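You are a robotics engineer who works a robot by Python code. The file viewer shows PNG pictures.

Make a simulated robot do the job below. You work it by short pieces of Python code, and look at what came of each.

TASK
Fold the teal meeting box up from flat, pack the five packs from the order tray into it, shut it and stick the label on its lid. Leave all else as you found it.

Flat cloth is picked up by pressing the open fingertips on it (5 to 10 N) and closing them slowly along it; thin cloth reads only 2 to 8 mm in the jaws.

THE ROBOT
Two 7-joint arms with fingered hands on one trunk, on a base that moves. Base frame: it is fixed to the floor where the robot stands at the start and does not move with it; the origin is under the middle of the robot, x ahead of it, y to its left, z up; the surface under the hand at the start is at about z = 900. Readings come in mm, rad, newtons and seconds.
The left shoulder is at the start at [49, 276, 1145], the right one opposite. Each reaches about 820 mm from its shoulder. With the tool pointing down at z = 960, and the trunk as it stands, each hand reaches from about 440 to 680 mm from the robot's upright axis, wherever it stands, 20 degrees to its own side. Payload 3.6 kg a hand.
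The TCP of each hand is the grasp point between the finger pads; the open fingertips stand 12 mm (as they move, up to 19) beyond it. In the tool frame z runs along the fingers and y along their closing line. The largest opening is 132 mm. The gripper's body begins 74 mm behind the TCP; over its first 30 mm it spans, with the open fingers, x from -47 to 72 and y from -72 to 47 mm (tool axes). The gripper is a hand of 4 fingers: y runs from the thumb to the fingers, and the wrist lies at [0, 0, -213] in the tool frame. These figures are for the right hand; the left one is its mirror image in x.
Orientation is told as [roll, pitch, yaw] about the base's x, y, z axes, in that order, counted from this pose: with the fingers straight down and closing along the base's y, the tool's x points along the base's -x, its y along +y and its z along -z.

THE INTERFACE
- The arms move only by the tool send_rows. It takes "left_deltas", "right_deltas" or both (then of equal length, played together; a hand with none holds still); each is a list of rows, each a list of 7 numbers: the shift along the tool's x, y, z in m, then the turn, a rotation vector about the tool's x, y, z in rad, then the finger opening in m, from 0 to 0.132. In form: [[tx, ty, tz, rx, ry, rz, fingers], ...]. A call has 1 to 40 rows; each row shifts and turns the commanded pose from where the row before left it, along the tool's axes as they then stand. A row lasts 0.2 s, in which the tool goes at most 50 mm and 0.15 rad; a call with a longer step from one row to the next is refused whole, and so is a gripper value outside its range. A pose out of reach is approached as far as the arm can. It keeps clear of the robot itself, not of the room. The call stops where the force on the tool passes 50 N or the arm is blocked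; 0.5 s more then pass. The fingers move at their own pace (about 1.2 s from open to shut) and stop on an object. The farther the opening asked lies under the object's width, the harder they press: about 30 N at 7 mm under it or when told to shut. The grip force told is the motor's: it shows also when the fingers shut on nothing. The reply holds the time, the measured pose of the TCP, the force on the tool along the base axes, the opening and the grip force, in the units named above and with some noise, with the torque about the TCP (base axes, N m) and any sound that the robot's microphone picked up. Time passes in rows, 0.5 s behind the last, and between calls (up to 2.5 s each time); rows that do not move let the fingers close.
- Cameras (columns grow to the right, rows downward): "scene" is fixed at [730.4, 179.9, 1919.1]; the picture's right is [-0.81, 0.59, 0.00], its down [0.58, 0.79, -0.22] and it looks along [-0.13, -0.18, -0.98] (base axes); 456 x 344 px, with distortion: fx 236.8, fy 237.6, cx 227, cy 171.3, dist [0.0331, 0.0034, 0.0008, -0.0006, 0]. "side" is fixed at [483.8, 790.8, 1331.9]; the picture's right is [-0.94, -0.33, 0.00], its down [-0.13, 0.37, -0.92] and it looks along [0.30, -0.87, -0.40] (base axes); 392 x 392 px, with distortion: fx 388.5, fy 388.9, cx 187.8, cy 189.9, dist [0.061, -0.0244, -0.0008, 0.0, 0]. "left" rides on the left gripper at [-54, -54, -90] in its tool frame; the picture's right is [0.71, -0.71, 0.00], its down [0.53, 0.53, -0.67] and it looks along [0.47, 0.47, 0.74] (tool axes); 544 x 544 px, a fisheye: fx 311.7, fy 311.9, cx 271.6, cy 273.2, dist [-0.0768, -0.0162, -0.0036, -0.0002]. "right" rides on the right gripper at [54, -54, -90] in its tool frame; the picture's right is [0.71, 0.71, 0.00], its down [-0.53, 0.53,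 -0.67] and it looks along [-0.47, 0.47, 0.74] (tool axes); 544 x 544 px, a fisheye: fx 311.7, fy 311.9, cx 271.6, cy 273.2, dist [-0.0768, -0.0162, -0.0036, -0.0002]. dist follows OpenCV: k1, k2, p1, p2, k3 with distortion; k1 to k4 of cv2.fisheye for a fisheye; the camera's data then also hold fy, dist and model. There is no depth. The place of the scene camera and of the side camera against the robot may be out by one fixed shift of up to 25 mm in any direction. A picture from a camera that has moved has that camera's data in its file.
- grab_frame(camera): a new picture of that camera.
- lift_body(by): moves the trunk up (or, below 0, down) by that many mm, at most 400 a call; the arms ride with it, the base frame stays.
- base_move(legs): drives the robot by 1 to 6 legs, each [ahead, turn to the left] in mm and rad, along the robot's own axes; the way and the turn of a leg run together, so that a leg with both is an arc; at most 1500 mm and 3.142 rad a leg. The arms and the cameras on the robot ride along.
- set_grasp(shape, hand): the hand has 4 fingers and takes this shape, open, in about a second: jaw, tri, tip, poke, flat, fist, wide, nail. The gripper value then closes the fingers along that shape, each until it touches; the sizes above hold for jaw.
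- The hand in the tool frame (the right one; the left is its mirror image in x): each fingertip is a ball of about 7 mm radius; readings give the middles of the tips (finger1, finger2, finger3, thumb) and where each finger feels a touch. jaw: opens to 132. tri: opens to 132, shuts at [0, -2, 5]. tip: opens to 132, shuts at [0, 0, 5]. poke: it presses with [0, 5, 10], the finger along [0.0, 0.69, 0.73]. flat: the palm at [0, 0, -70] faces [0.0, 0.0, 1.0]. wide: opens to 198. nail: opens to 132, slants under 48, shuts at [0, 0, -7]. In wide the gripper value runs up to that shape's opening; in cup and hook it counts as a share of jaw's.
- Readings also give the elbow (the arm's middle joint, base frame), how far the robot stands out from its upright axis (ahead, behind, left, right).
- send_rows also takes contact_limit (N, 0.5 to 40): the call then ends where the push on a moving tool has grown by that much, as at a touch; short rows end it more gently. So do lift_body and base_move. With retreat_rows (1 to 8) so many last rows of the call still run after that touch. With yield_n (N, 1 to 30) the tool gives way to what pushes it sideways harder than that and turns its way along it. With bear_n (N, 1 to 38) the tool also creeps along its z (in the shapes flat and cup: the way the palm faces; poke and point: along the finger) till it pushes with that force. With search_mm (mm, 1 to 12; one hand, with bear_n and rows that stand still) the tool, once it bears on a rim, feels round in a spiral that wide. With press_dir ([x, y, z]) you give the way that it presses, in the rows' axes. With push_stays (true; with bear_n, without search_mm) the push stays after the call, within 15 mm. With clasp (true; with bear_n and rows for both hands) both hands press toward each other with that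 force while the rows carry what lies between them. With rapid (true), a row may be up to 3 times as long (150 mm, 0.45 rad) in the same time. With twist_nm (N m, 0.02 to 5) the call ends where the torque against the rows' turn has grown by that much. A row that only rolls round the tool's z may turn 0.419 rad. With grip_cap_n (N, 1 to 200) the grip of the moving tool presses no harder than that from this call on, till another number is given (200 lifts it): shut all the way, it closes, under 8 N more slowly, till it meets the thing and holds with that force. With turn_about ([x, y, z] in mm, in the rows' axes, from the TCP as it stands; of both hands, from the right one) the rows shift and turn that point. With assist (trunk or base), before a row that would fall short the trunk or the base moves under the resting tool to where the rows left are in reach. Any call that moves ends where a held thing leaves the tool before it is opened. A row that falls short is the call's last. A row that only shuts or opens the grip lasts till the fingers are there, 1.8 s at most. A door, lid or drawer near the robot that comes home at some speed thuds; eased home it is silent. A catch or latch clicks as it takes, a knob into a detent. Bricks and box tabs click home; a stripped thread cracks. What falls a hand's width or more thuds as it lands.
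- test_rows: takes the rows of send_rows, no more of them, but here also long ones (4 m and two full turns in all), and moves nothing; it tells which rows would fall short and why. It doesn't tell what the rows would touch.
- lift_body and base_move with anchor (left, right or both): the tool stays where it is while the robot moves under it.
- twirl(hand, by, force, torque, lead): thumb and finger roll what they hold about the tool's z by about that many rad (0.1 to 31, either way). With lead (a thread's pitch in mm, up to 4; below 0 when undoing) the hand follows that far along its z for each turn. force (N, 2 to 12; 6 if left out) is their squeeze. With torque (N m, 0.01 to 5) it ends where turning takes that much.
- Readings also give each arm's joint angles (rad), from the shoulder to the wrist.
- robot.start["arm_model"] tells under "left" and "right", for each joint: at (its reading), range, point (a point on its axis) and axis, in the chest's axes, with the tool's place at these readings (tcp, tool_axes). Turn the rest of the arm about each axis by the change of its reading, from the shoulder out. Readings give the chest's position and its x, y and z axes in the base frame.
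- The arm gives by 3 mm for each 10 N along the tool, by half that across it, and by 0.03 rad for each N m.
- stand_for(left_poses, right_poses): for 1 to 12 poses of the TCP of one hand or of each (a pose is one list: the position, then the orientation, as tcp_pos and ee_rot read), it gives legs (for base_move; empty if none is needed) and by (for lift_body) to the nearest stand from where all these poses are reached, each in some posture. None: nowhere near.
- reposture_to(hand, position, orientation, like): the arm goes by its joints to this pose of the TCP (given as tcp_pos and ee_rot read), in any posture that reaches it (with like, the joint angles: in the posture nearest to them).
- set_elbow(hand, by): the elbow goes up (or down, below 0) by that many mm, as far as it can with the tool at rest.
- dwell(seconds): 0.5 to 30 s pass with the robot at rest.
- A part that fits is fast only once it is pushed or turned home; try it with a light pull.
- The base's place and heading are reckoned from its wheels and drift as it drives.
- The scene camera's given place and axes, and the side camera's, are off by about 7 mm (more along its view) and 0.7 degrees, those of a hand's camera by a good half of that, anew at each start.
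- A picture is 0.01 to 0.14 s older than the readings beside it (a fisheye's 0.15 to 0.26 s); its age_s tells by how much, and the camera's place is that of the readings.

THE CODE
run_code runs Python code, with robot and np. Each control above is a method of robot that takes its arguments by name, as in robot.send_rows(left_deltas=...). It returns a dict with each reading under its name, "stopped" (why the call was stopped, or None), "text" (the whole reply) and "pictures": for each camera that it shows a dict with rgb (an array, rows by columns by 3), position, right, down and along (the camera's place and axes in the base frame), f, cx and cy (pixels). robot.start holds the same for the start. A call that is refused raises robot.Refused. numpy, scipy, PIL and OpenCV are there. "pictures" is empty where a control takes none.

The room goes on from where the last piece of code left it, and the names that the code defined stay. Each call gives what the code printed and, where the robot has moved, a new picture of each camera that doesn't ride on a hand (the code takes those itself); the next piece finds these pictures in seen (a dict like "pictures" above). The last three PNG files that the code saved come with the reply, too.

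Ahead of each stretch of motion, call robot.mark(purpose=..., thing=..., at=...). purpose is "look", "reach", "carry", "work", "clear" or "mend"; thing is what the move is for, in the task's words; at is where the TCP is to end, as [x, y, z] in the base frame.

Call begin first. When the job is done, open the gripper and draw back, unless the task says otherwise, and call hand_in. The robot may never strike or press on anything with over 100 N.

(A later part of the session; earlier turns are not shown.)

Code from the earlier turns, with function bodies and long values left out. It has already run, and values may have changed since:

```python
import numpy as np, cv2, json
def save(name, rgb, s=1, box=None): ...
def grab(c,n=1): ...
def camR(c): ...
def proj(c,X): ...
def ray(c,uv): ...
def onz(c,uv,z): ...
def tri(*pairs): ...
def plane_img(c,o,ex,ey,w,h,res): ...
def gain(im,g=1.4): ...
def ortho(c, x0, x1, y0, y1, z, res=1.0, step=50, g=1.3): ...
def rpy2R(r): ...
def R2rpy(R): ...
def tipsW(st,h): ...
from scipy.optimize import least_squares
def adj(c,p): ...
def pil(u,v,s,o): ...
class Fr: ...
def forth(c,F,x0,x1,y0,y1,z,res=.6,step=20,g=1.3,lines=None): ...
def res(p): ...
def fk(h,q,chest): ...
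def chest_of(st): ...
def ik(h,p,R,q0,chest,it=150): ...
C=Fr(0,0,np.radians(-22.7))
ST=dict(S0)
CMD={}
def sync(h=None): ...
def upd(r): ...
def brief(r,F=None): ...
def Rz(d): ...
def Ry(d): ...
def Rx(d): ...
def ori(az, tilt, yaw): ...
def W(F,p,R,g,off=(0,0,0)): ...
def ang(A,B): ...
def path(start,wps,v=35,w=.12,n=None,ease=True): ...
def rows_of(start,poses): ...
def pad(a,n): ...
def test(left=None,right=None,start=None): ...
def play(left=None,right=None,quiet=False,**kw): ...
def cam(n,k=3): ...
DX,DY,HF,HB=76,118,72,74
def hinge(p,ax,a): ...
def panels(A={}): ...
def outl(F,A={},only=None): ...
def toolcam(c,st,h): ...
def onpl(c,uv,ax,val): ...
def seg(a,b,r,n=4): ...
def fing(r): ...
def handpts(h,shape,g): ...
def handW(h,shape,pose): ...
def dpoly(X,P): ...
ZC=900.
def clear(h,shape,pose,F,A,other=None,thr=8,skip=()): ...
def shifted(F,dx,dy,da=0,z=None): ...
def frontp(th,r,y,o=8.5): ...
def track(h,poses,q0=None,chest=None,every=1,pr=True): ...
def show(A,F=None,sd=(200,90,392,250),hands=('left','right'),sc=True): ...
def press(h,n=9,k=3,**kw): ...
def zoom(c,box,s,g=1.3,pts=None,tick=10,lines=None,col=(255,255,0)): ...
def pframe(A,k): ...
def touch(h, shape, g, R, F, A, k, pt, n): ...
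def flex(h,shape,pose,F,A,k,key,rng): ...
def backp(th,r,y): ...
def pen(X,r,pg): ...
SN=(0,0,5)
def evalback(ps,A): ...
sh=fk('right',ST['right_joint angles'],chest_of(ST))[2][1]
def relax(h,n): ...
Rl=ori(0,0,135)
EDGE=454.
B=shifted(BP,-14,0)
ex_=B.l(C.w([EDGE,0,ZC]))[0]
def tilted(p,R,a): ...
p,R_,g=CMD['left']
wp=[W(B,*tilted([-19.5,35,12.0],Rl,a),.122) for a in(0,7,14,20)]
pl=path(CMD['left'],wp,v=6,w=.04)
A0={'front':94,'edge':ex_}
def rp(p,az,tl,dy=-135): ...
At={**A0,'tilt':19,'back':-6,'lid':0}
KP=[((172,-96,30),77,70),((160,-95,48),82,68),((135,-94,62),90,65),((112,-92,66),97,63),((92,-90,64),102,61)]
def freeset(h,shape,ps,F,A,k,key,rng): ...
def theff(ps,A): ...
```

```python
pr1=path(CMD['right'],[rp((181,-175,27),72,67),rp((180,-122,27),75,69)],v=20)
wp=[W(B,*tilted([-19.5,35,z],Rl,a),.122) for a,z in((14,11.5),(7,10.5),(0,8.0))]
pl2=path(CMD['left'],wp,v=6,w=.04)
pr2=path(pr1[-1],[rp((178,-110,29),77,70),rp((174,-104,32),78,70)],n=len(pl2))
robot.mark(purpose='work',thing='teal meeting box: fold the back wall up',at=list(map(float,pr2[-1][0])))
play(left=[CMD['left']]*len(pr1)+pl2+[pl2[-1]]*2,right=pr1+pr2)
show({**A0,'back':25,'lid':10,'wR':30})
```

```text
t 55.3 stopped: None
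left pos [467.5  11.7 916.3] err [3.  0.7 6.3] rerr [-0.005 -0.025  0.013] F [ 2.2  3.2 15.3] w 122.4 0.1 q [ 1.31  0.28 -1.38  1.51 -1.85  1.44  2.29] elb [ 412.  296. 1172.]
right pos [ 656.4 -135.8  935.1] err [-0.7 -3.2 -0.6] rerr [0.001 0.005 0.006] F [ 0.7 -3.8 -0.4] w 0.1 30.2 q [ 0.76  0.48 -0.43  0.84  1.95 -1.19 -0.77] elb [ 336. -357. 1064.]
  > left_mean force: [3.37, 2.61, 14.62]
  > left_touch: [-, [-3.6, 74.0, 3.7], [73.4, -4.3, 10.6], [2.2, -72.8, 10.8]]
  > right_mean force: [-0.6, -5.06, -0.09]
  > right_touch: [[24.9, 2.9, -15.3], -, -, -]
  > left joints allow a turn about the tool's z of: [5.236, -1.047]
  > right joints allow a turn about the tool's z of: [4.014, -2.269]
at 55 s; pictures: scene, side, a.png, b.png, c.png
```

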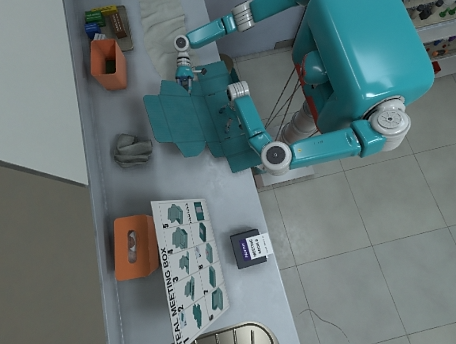

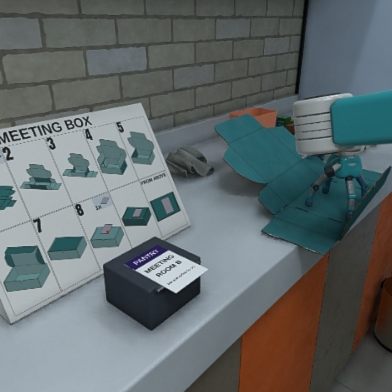

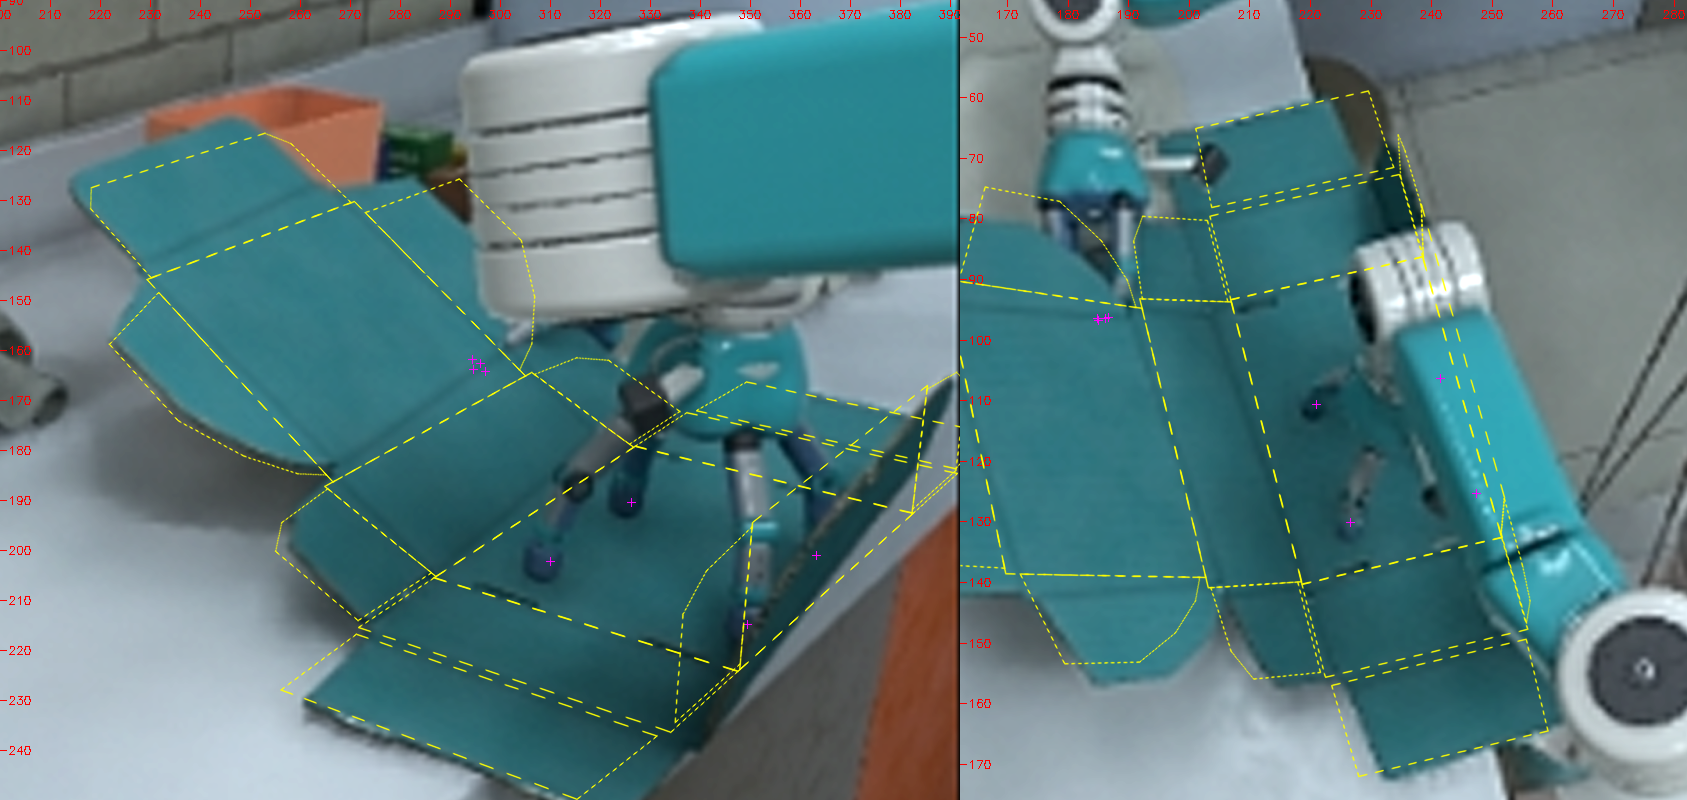

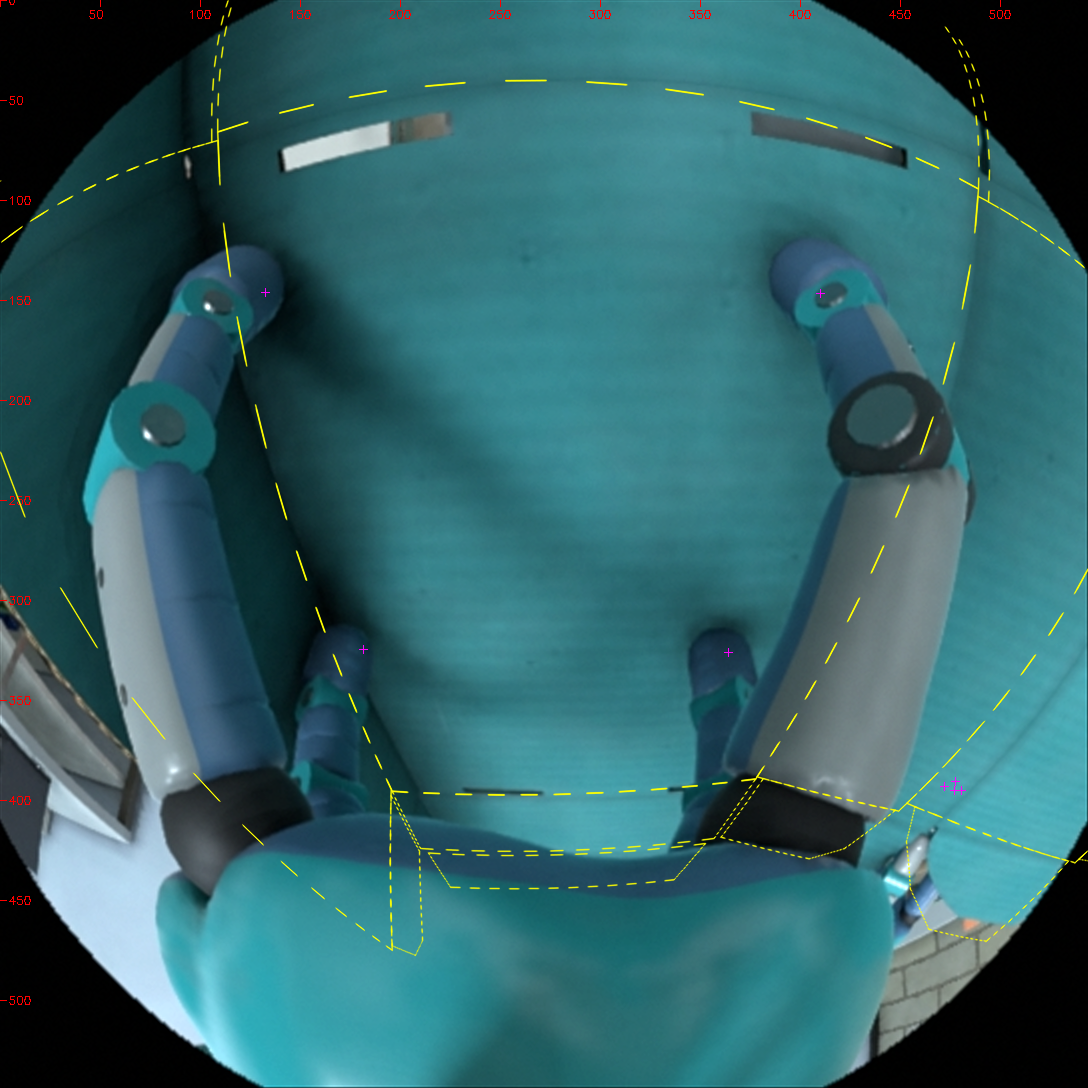

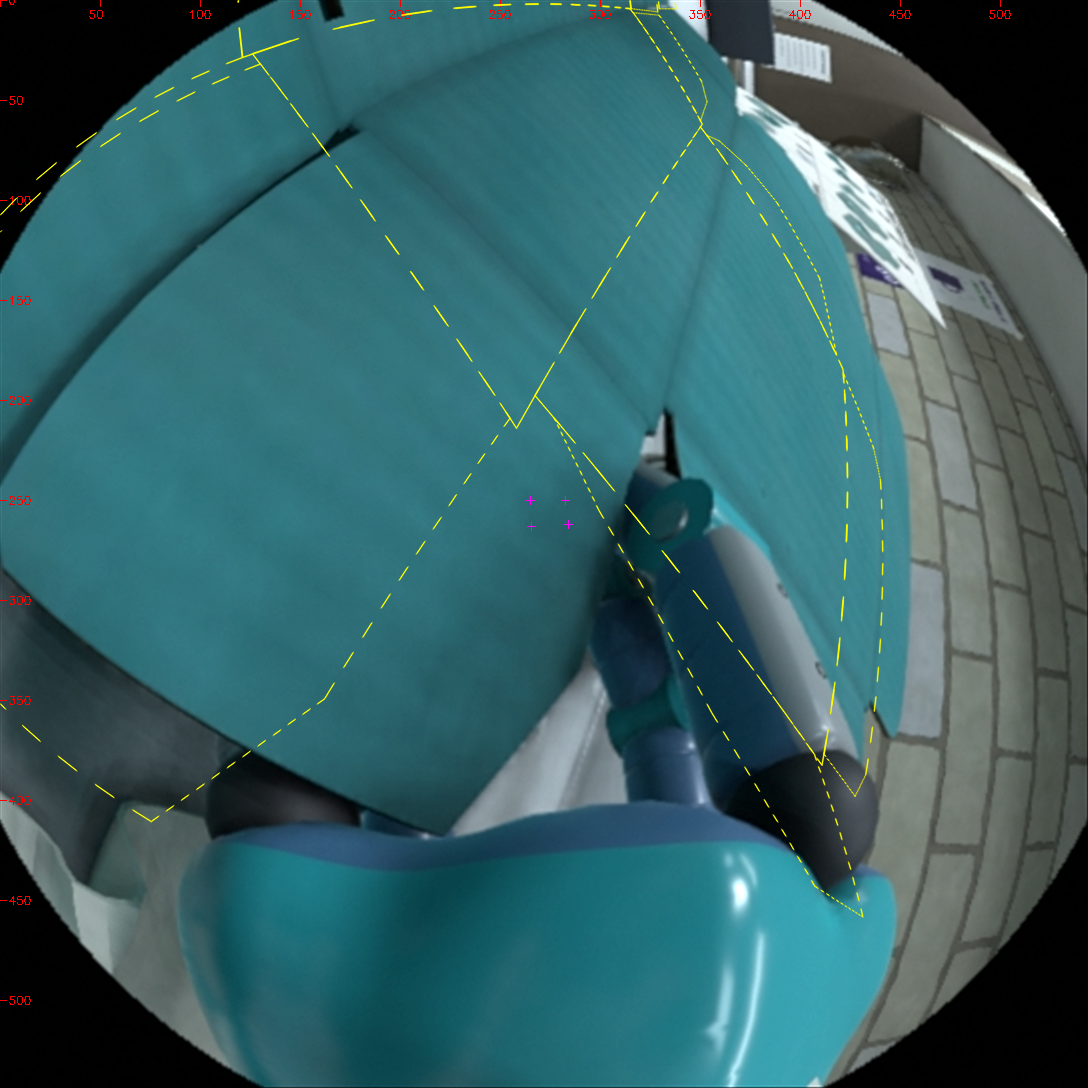

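```python
VW={}
def show(A,F=None,sd=(200,90,392,260),hands=('left','right'),lines=True):
    F=F or B; T_=np.r_[tipsW(ST,'left'),tipsW(ST,'right')]; ln=outl(F,A) if lines else None
    c=cam('side',4); s=850/(sd[3]-sd[1]); a=zoom(c,sd,s,lines=ln,pts=T_); VW['d']=(c,sd[0],sd[1],s,0)
    c=cam('scene',4); u,v=np.round(proj(c,F.w([30,0,40]))); b=zoom(c,(u-55,v-61,u+55,v+61),7,lines=ln,pts=T_); VW['s']=(c,u-55,v-61,7,a.shape[1])
    n=min(len(a),len(b)); save('a.png',np.hstack([a[:n],b[:n]]))
    for h,f in zip(hands,('b.png','c.png')):
        c=cam(h,2); save(f,zoom(c,(0,0,544,544),2,lines=ln,pts=T_,tick=50)); VW[h[0]]=(c,0,0,2,0)
def fit(obs,A,free,F=None,pose=True):
    F=F or B
    def un(p): return (shifted(F,*p[:3]) if pose else F),{**A,**dict(zip(free,p[3:]))}
    def rs(p):
        F2,A2=un(p); pn=panels(A2); e=[]
        for vw,x,y,k,i in obs:
            c,x0,y0,s,off=VW[vw]; uv=np.array([(x-off)/s+x0,y/s+y0])
            if isinstance(i,tuple):   # a point somewhere on the edge between two vertices
                a,b=F2.w(pn[k][i[0]]),F2.w(pn[k][i[1]]); n=np.cross(a-c['position'],b-c['position']); n/=np.linalg.norm(n)
                e+=[n@ray(c,uv)[0]*np.linalg.norm((a+b)/2-c['position'])/(1.5 if vw in'ds' else 1),0]
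            else:
                X=F2.w(pn[k][i]); e+=list((proj(c,X)-uv)*np.linalg.norm(X-c['position'])/c['f']/(1.5 if vw in'ds' else 1))
        return np.r_[e,p[:3]*.01,(p[3:]-[A.get(k,0) for k in free])*.01]
    o=least_squares(rs,np.r_[0,0,0,[A.get(k,0) for k in free]],loss='soft_l1',f_scale=2); F2,A2=un(o.x)
    print('shift',o.x[:3].round(1),{k:round(float(A2[k]),1) for k in free},'C',C.l(F2.o).round(1),round(np.degrees(F2.a-C.a),1)); print('res',o.fun[:2*len(obs)].reshape(-1,2).round(1).tolist())
    return F2,A2
show({**A0,'back':25,'lid':10,'wR':30},lines=False)
```

```text
at 55 s; pictures: a.png, b.png, c.png
```

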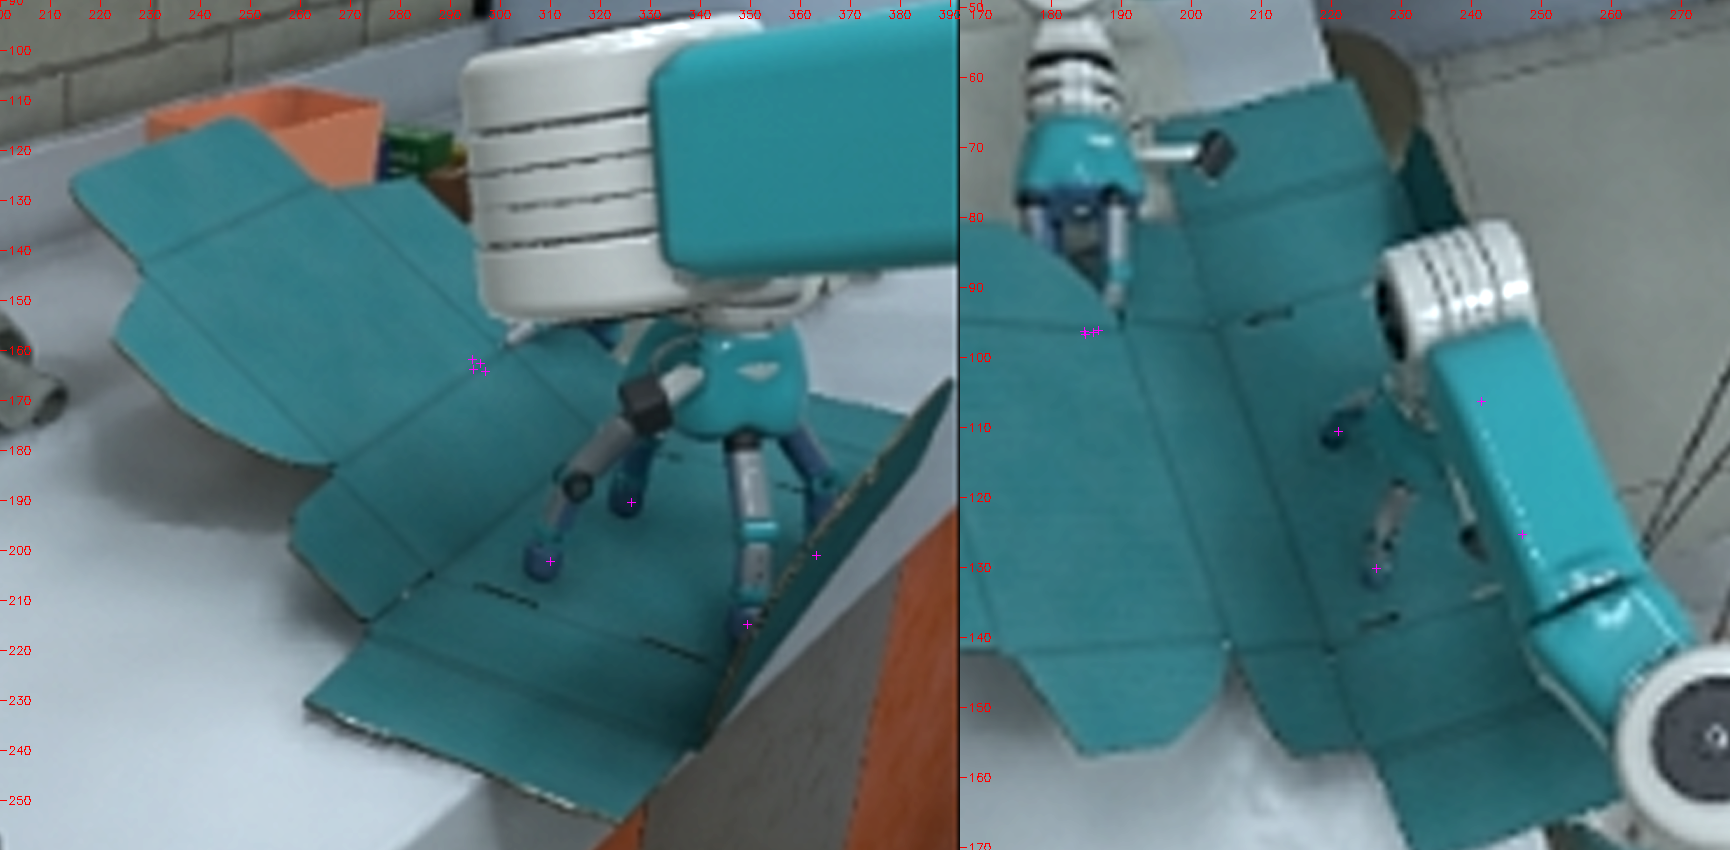

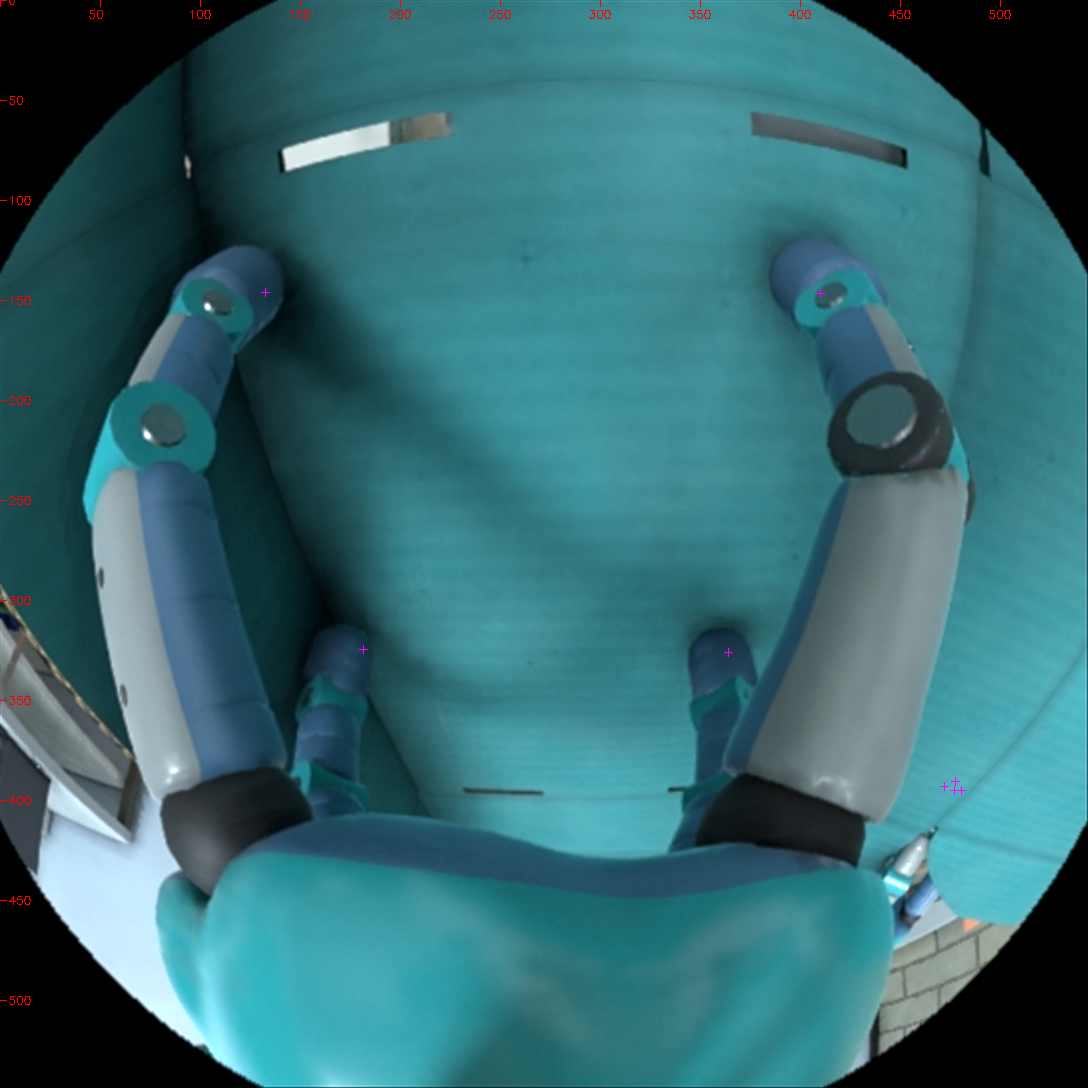

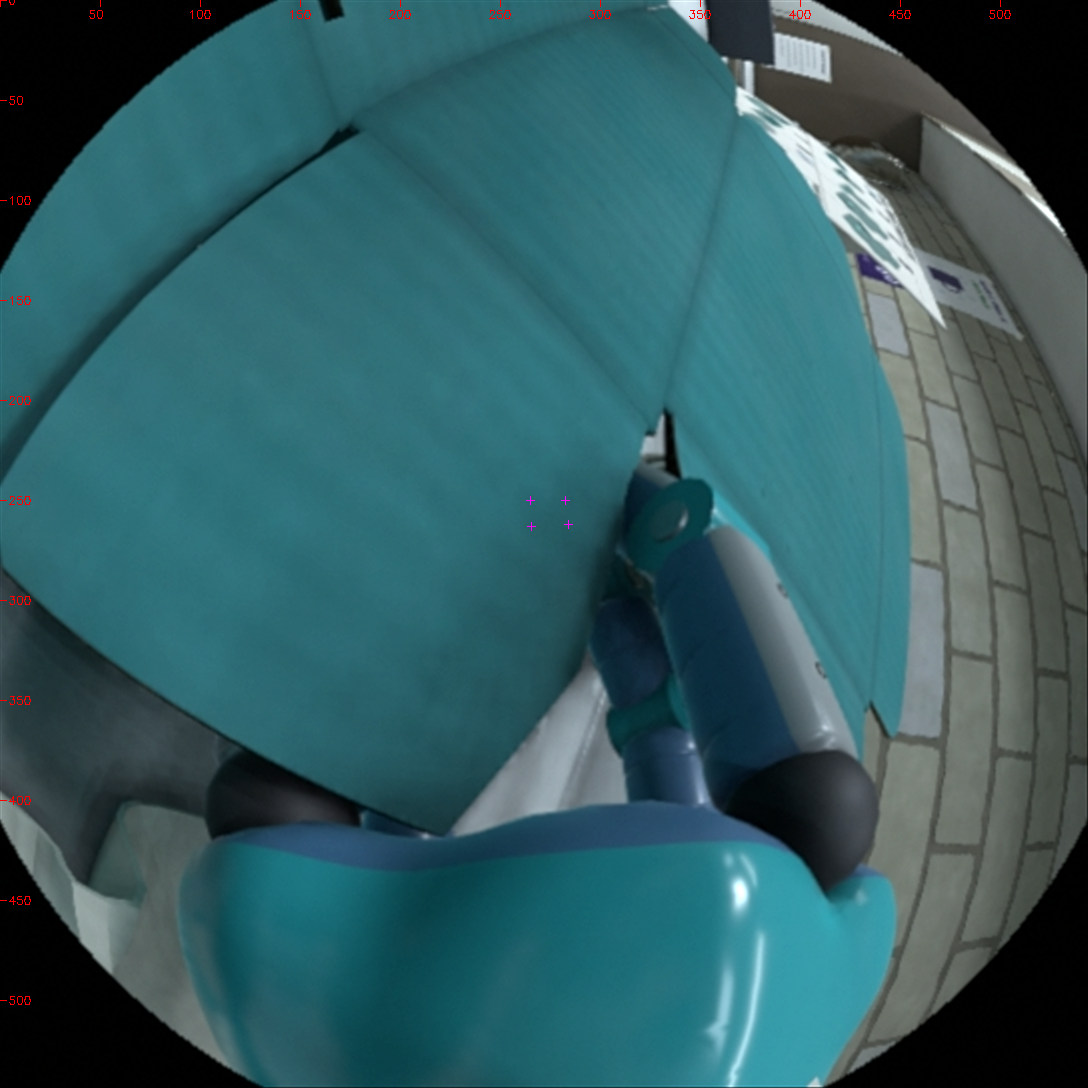

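```python
ob=[('d',303,704,'inL',2),('d',623,821,'inL',3),('d',113,343,'wL',4),('d',413,180,'wR',4),('d',367,621,'ebL',1),('d',335,464,'lid',3),('d',142,273,'lid',2),
('s',1353,80,'inR',3),('s',1121,320,'lid',0),('s',1227,645,'lid',3),('s',1295,756,'ebL',2),('s',1170,748,'wL',3),('s',1085,754,'wL',4),
('r',340,128,'floor',1),('r',655,430,'back',1),('r',667,410,'lid',0),('l',187,160,'floor',3),('l',983,160,'floor',2),('d',950,378,'efR',2),('s',1415,127,'efR',2),('r',445,835,'ebR',3)]
B1,A1=fit(ob,{**A0,'back':25,'lid':10},['back','lid','wR','tilt','front','ebR'])
print(B1.l(tipsW(ST,'right')),B1.l(tipsW(ST,'left')))
```

```text
shift [6.3 2.2 5.2] {'back': 33.0, 'lid': -1.5, 'wR': 11.3, 'tilt': 2.8, 'front': 82.4, 'ebR': -12.8} C [490.3 -21.8 902. ] 5.2
res [[1.4, -1.5], [0.2, -2.2], [-1.7, -3.7], [-1.8, -1.1], [1.0, 0.5], [1.5, 0.1], [-2.5, -2.7], [-0.1, -1.9], [1.4, 4.1], [1.1, -2.9], [-0.2, -0.7], [-2.3, -1.5], [-2.6, 0.0], [-1.8, -1.9], [-1.2, -0.3], [-1.7, -2.3], [3.7, -0.4], [-1.2, -0.9], [-0.6, 1.5], [-0.1, -3.7], [4.2, -22.6]]
[[ 154.479 -121.329   33.682]
 [ 160.008 -123.091   34.589]
 [ 159.904 -125.519   27.542]
 [ 151.702 -124.804   28.195]] [[-64.28   87.001   6.962]
 [-69.951  -8.158   8.276]
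 [ 25.35  -17.212  10.553]
 [ 32.175  79.638  10.857]]
at 55 s; pictures: none, as the robot has not moved
```

```python
B=B1; ex_=B.l(C.w([EDGE,C.l(B.o)[1],ZC]))[0]; print(ex_)
print('torque',B.R.T@np.array(ST['right_wrist_torque']),'F',B.R.T@np.array([-0.6,-5.06,-0.09]), 'left T',B.R.T@np.array(ST['left_wrist_torque']))
cur=(np.array(ST['right_tcp_pos']),rpy2R(ST['right_ee_rot']),0.)
A1['edge']=ex_; A1['ebR']=0
print(clear('right','jaw',cur,B,A1)); print(freeset('right','jaw',cur,B,A1,'ebR','ebR',range(-30,91,5)),freeset('right','jaw',cur,B,A1,'wR','wR',range(0,91,5)))
P_,l_=handW('right','jaw',cur); X=B.l(P_[:,:3]); Mi=np.linalg.inv(hinge([ex_,0,-2],[0,-1,0],2.8)@hinge([DX,0,0],[0,-1,0],33))
Y=(np.c_[X,np.ones(len(X))]@Mi.T)[:,:3]
for i in range(4): print(i,Y[[i*13,i*13+6,i*13+10,i*13+12]].round().tolist())
print(Y[l_=='cam'].round())
def rot_back(ps,a,dy=0):
    M=hinge([DX,0,3],[0,-1,0],a); p=B.l(ps[0]); R_=B.R.T@ps[1]; return W(B,M[:3,:3]@p+M[:3,3]+[0,dy,0],M[:3,:3]@R_,ps[2])
pp=[rot_back(cur,a) for a in range(10,61,10)]
for a,ps in zip(range(10,61,10),pp): print(a,clear('right','jaw',ps,B,{**A1,'back':33+a,'tilt':1},('left','jaw',CMD['left']),skip=('back','lid','ebR','wR'),thr=15))
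track('right',pp)
```

```text
-36.15895991780677
torque [ 0.097 -0.043  0.07 ] F [ 0.952 -5.006 -0.09 ] left T [-0.    -0.629  0.37 ]
{'ebR': (-9, 'f3'), 'wR': (8, 'f1')}
fffffffffffff............ f..................
0 [[152.0, -183.0, 41.0], [153.0, -144.0, 13.0], [156.0, -135.0, -13.0], [156.0, -121.0, -20.0]]
1 [[190.0, -198.0, 13.0], [182.0, -155.0, -8.0], [163.0, -138.0, -19.0], [164.0, -124.0, -26.0]]
2 [[158.0, -214.0, -21.0], [159.0, -167.0, -35.0], [157.0, -141.0, -25.0], [157.0, -127.0, -32.0]]
3 [[120.0, -200.0, 7.0], [130.0, -156.0, -14.0], [149.0, -139.0, -20.0], [150.0, -124.0, -27.0]]
[[  91. -192.   65.]
 [ 109. -204.   54.]]
10 {}
20 {}
30 {}
40 {'outR': (12, 'cam'), 'inR': (13, 'cam')}
50 {'outR': (1, 'cam'), 'inR': (2, 'cam'), 'counter': (5, 'cam')}
60 {'outR': (-10, 'cam'), 'inR': (-9, 'cam'), 'counter': (-6, 'cam')}
0 [ 650. -136.  948.] [ 0.67  0.5  -0.37  0.99  1.93 -1.14 -0.87] marg 0.87 j6 err 0 0.00 sw 556 elb [ 313. -368. 1047.]
1 [ 641. -137.  960.] [ 0.59  0.49 -0.3   1.11  1.92 -1.09 -0.99] marg 0.89 j2 err 0 0.00 sw 541 elb [ 294. -373. 1031.]
2 [ 631. -138.  971.] [ 0.52  0.47 -0.24  1.2   1.92 -1.07 -1.14] marg 0.87 j2 err 0 0.00 sw 529 elb [ 275. -374. 1016.]
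3 [ 619. -139.  979.] [ 0.45  0.44 -0.18  1.27  1.93 -1.07 -1.31] marg 0.84 j2 err 0 0.00 sw 518 elb [ 258. -370. 1002.]
4 [ 605. -140.  985.] [ 0.4   0.4  -0.12  1.31  1.95 -1.09 -1.5 ] marg 0.80 j2 err 0 0.00 sw 511 elb [ 241. -363.  989.]
5 [ 591. -142.  989.] [ 0.35  0.36 -0.07  1.34  1.98 -1.13 -1.7 ] marg 0.76 j2 err 0 0.00 sw 507 elb [ 227. -354.  978.]
at 55 s; pictures: none, as the robot has not moved
```

```python
p,R_,g=CMD['right']
tg=(p+B.R@[3,-16,1],R_,g)
robot.mark(purpose='mend',thing='teal meeting box: free the finger from the notch',at=list(map(float,tg[0])))
pr=path(CMD['right'],[tg],v=6); play(right=pr+[pr[-1]]*2)
print(B.R.T@np.array(ST['right_wrist_torque']))
show({**A1,'tilt':0})
```

```text
t 56.8 stopped: None
left pos [467.6  10.5 916.7] err [ 3.1 -0.5  6.7] rerr [ 0.    -0.021  0.007] F [ 4.2  2.2 13.2] w 122.2 0.1 q [ 1.31  0.27 -1.38  1.51 -1.85  1.44  2.28] elb [ 413.  292. 1174.]
right pos [ 660.7 -150.9  936.3] err [-0.7 -2.7 -0.4] rerr [0.001 0.005 0.003] F [-1.5 -1.6 -4.2] w 0.1 29.9 q [ 0.78  0.49 -0.41  0.78  1.96 -1.23 -0.79] elb [ 339. -359. 1070.]
  > left_mean force: [3.42, 0.51, 13.34]
  > left_touch: [-, [-4.5, 73.5, 7.1], [73.3, -2.7, 11.8], [2.5, -73.2, 11.2]]
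  > right_mean force: [-1.26, -0.32, -3.97]
  > right_touch: [[24.5, 5.1, -8.0], -, -, -]
  > right joints allow a turn about the tool's z of: [4.014, -2.094]
[ 0.049 -0.089  0.04 ]
at 57 s; pictures: scene, side, a.png, b.png, c.png
```

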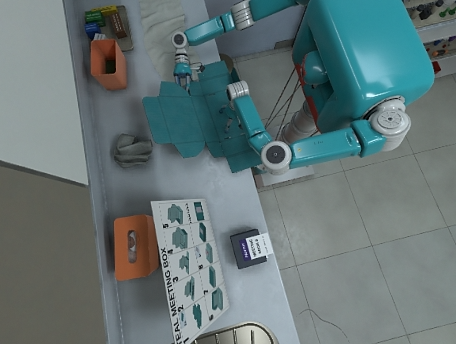

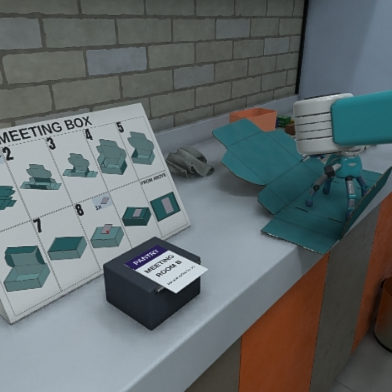

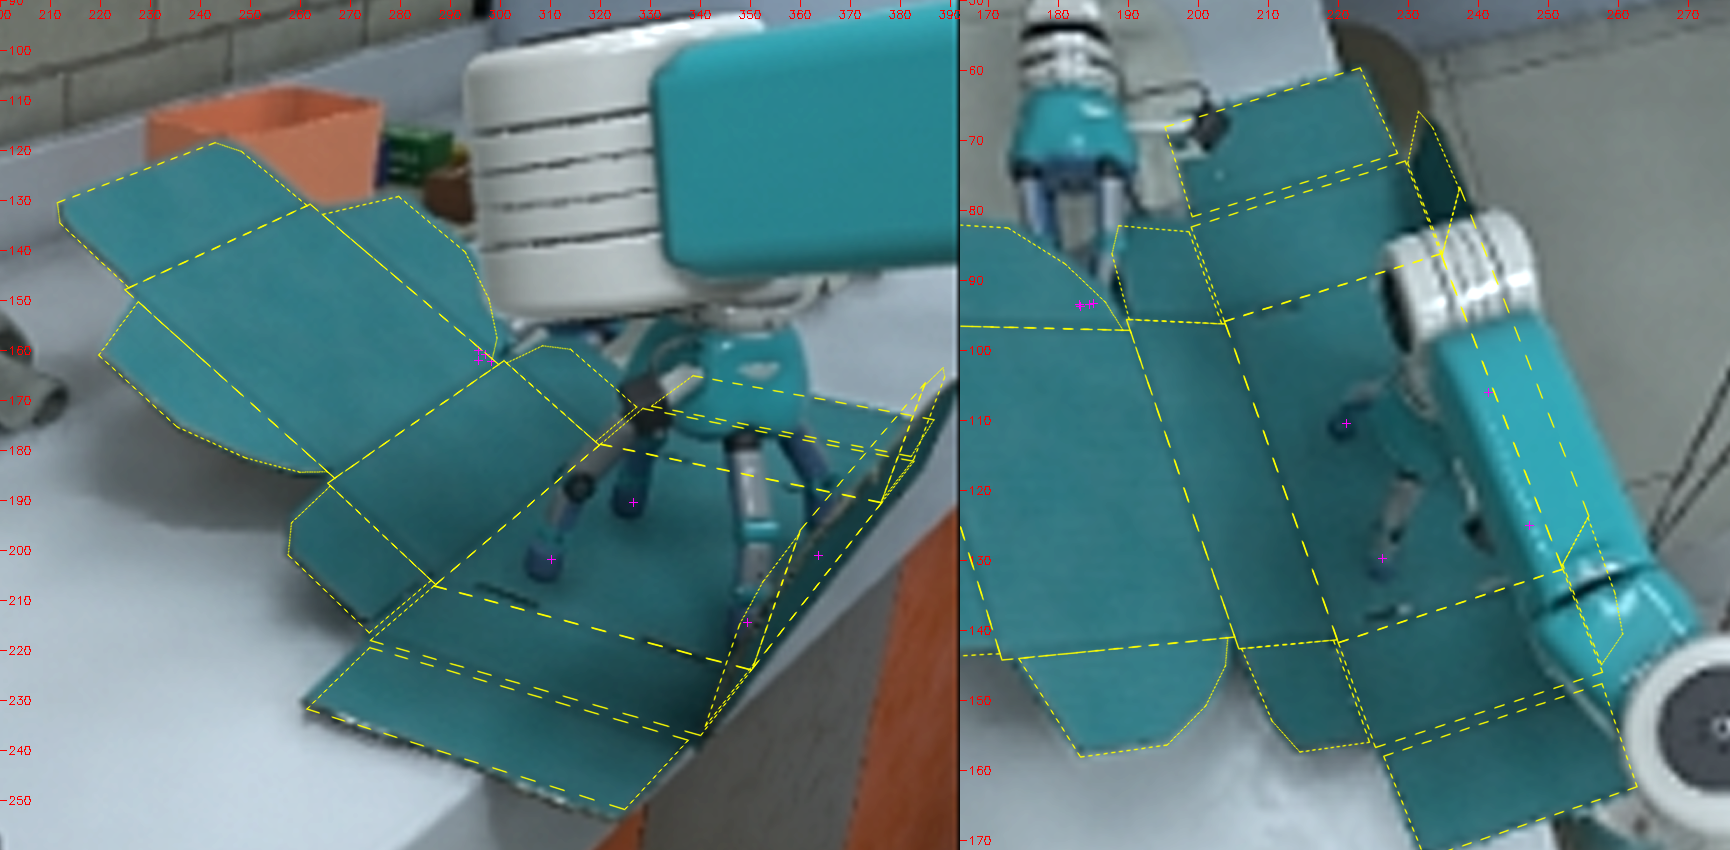

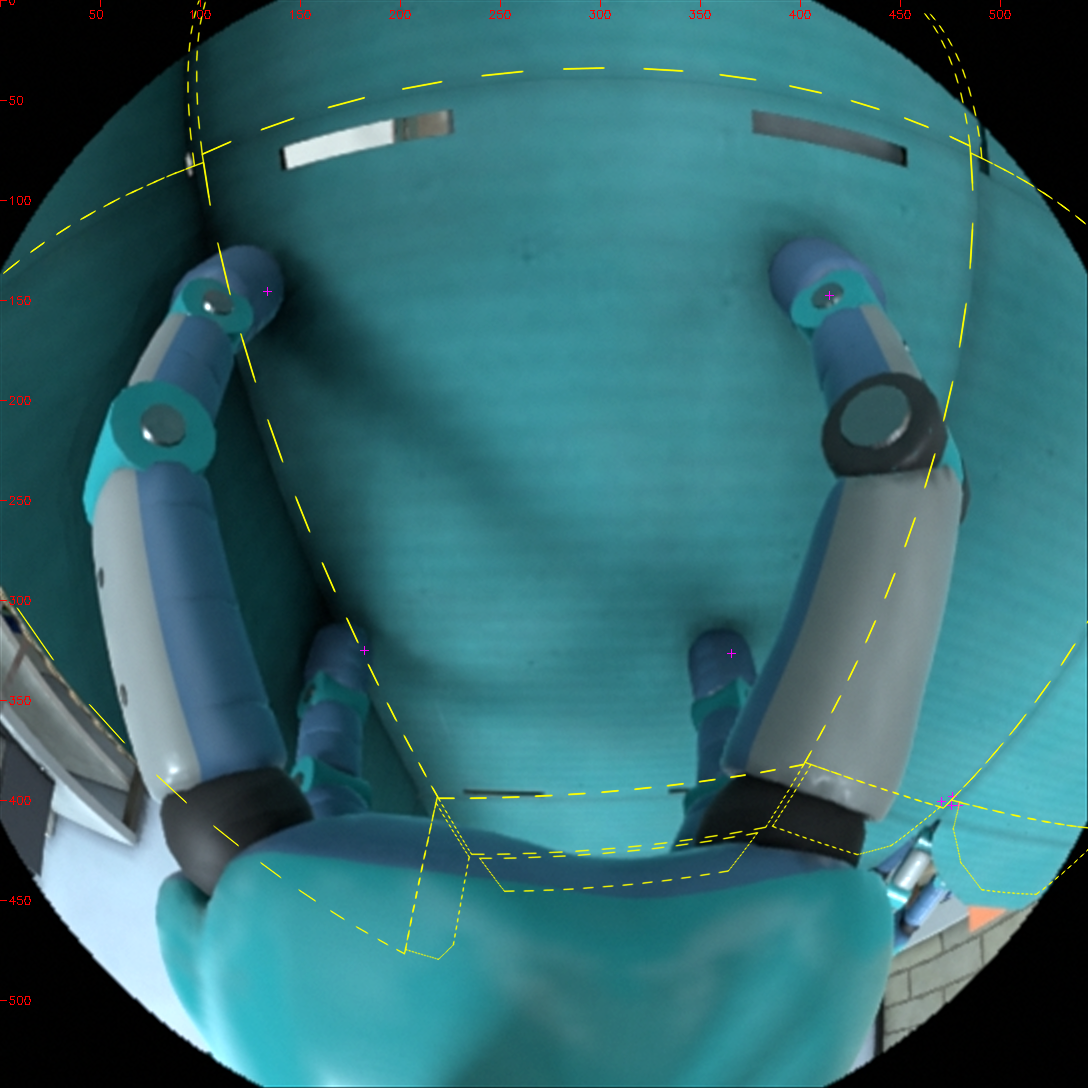

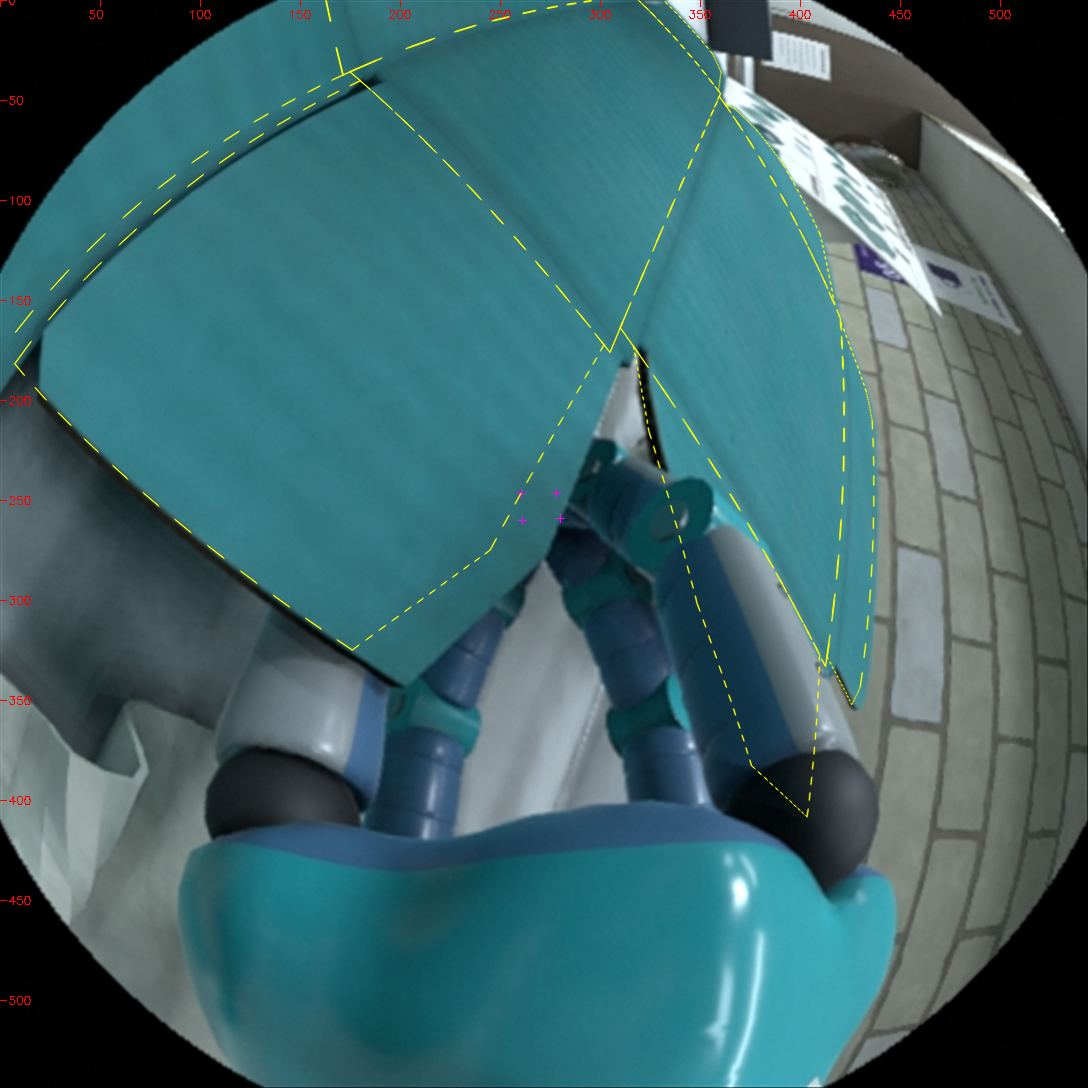

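```python
def ev2(ps,wa=18,ea=15):
    P,l=handW('right','jaw',ps); X=B.l(P[:,:3]); A={**A1,'tilt':0,'lid':0,'wR':wa,'ebR':ea}
    for th in np.arange(150,0,-1.):
        pn=panels({**A,'back':th}); ks=('back','lid','wR'); D=np.array([dpoly(X,pn[k]) for k in ks])-P[:,3]-1.2
        if D.min()<0: break
    k,i=np.unravel_index(D.argmin(),D.shape); A['back']=th+1
    Mi=np.linalg.inv(hinge([DX,0,0],[0,-1,0],th)); Y=(np.c_[X,np.ones(len(X))]@Mi.T)[:,:3]-[DX,0,0]
    return th,ks[k],str(l[i]),int(i%13),Y[i].round().tolist(),'tip',Y[12].round().tolist(),'ear',freeset('right','jaw',ps,B,A,'ebR','ebR',range(-10,61,10)),clear('right','jaw',ps,B,A,('left','jaw',CMD['left']),skip=ks+('ebR',))
cur=(np.array(ST['right_tcp_pos']),rpy2R(ST['right_ee_rot']),0.)
print(B.l(cur[0]+5*cur[1][:,2]),ev2(cur))
KP=[((151,-138,52),74,74,-135),((134,-130,72),80,77,-135),((114,-116,86),89,76,-135),((97,-102,90),98,72,-135),((85,-96,78),102,68,-135),((78,-93,62),103,63,-135)]
pp=[rp(*k) for k in KP]
pr=path(CMD['right'],pp,v=9,w=.06)
for ps in pr: print(B.l(ps[0]).round(),'sw %.0f'%np.linalg.norm(ps[0]-213*ps[1][:,2]-sh),ev2(ps))
```

```text
[ 159.456 -139.441   32.59 ] (np.float64(22.0), 'wR', 'tip0', 12, [87.0, -136.0, 5.0], 'tip', [87.0, -136.0, 5.0], 'ear', '.ff.....', {})
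[ 157. -142.   39.] sw 579 (np.float64(27.0), 'wR', 'tip0', 12, [89.0, -134.0, 2.0], 'tip', [89.0, -134.0, 2.0], 'ear', '.ff.....', {})
[ 154. -142.   46.] sw 577 (np.float64(33.0), 'wR', 'tip0', 12, [90.0, -135.0, 1.0], 'tip', [90.0, -135.0, 1.0], 'ear', '.ff.....', {})
[ 149. -143.   54.] sw 575 (np.float64(38.0), 'wR', 'tip0', 12, [91.0, -135.0, 2.0], 'tip', [91.0, -135.0, 2.0], 'ear', '.ff.....', {})
[ 144. -141.   61.] sw 574 (np.float64(44.0), 'wR', 'tip0', 12, [92.0, -134.0, 1.0], 'tip', [92.0, -134.0, 1.0], 'ear', '.ff.....', {})
[ 139. -138.   67.] sw 574 (np.float64(50.0), 'wR', 'tip0', 12, [93.0, -131.0, -0.0], 'tip', [93.0, -131.0, -0.0], 'ear', '.ff.....', {})
[ 133. -135.   73.] sw 575 (np.float64(56.0), 'wR', 'tip0', 12, [93.0, -128.0, -2.0], 'tip', [93.0, -128.0, -2.0], 'ear', '.ff.....', {})
[ 128. -131.   78.] sw 575 (np.float64(70.0), 'wR', 'f0', 6, [107.0, -153.0, 7.0], 'tip', [93.0, -125.0, -17.0], 'ear', 'ff......', {})
[ 122. -127.   83.] sw 576 (np.float64(74.0), 'wR', 'f0', 6, [111.0, -150.0, 6.0], 'tip', [94.0, -121.0, -16.0], 'ear', 'ff......', {})
[ 115. -122.   87.] sw 577 (np.float64(78.0), 'wR', 'f0', 6, [114.0, -146.0, 4.0], 'tip', [95.0, -116.0, -15.0], 'ear', '........', {})
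[ 110. -117.   89.] sw 579 (np.float64(81.0), 'wR', 'f0', 6, [115.0, -142.0, 3.0], 'tip', [96.0, -111.0, -14.0], 'ear', '........', {})
[ 104. -112.   91.] sw 580 (np.float64(84.0), 'wR', 'f0', 6, [117.0, -137.0, 1.0], 'tip', [96.0, -107.0, -13.0], 'ear', '........', {})
[  99. -108.   91.] sw 581 (np.float64(87.0), 'wR', 'f0', 6, [119.0, -133.0, -1.0], 'tip', [95.0, -102.0, -12.0], 'ear', '........', {})
[  93. -104.   89.] sw 580 (np.float64(90.0), 'wR', 'f0', 6, [116.0, -129.0, -2.0], 'tip', [92.0, -98.0, -11.0], 'ear', '........', {})
[  88. -101.   82.] sw 579 (np.float64(93.0), 'wR', 'f0', 6, [110.0, -126.0, -3.0], 'tip', [85.0, -96.0, -10.0], 'ear', 'ff......', {})
[ 83. -99.  75.] sw 576 (np.float64(96.0), 'wR', 'f0', 6, [104.0, -123.0, -4.0], 'tip', [77.0, -94.0, -9.0], 'ear', 'fff.....', {})
[ 80. -98.  67.] sw 573 (np.float64(99.0), 'wR', 'f0', 6, [97.0, -120.0, -5.0], 'tip', [69.0, -92.0, -8.0], 'ear', 'fff.....', {})
[ 79. -97.  64.] sw 571 (np.float64(100.0), 'wR', 'f0', 6, [95.0, -119.0, -5.0], 'tip', [66.0, -92.0, -8.0], 'ear', 'fff.....', {})
at 57 s; pictures: none, as the robot has not moved
```

```python
pr=path(CMD['right'],pp[:5],v=9,w=.06)
robot.mark(purpose='work',thing='teal meeting box: fold the back wall up',at=list(map(float,pr[-1][0])))
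r=play(right=pr+[pr[-1]]*2,contact_limit=9)
show({**A1,'tilt':0,'back':92,'lid':8,'wR':10},sd=(200,50,392,260))
```

```text
t 61.6 stopped: stopped in row 14 (right hand): the force on the tool changed by as much as was asked; the commanded pose now lies on the row's line, as far along as the tool got
left pos [464.2  11.1 916.2] err [-0.3  0.1  6.2] rerr [-0.004 -0.006  0.001] F [-0.9  1.5  5.2] w 122.2 0.1 q [ 1.31  0.27 -1.38  1.51 -1.84  1.44  2.28] elb [ 408.  292. 1175.]
right pos [ 601.  -123.3  996. ] err [16.1 -9.1 14.1] rerr [ 0.082  0.015 -0.081] F [ 0.8 -2.  -1. ] w 0.1 29.9 q [ 0.88  0.49 -0.44  0.79  2.01 -1.61 -0.85] elb [ 358. -347. 1093.]
  > left_touch: [-, -, [72.1, -1.2, 11.4], [1.6, -71.8, 11.2]]
  > right_touch: [[22.8, -0.2, -1.2], -, -, -]
  > right joints allow a turn about the tool's z of: [4.014, -2.094]
  > stopped in row 14 (right hand): the force on the tool changed by as much as was asked; the commanded pose now lies on the row's line, as far along as the tool got
at 62 s; pictures: scene, side, a.png, b.png, c.png
```

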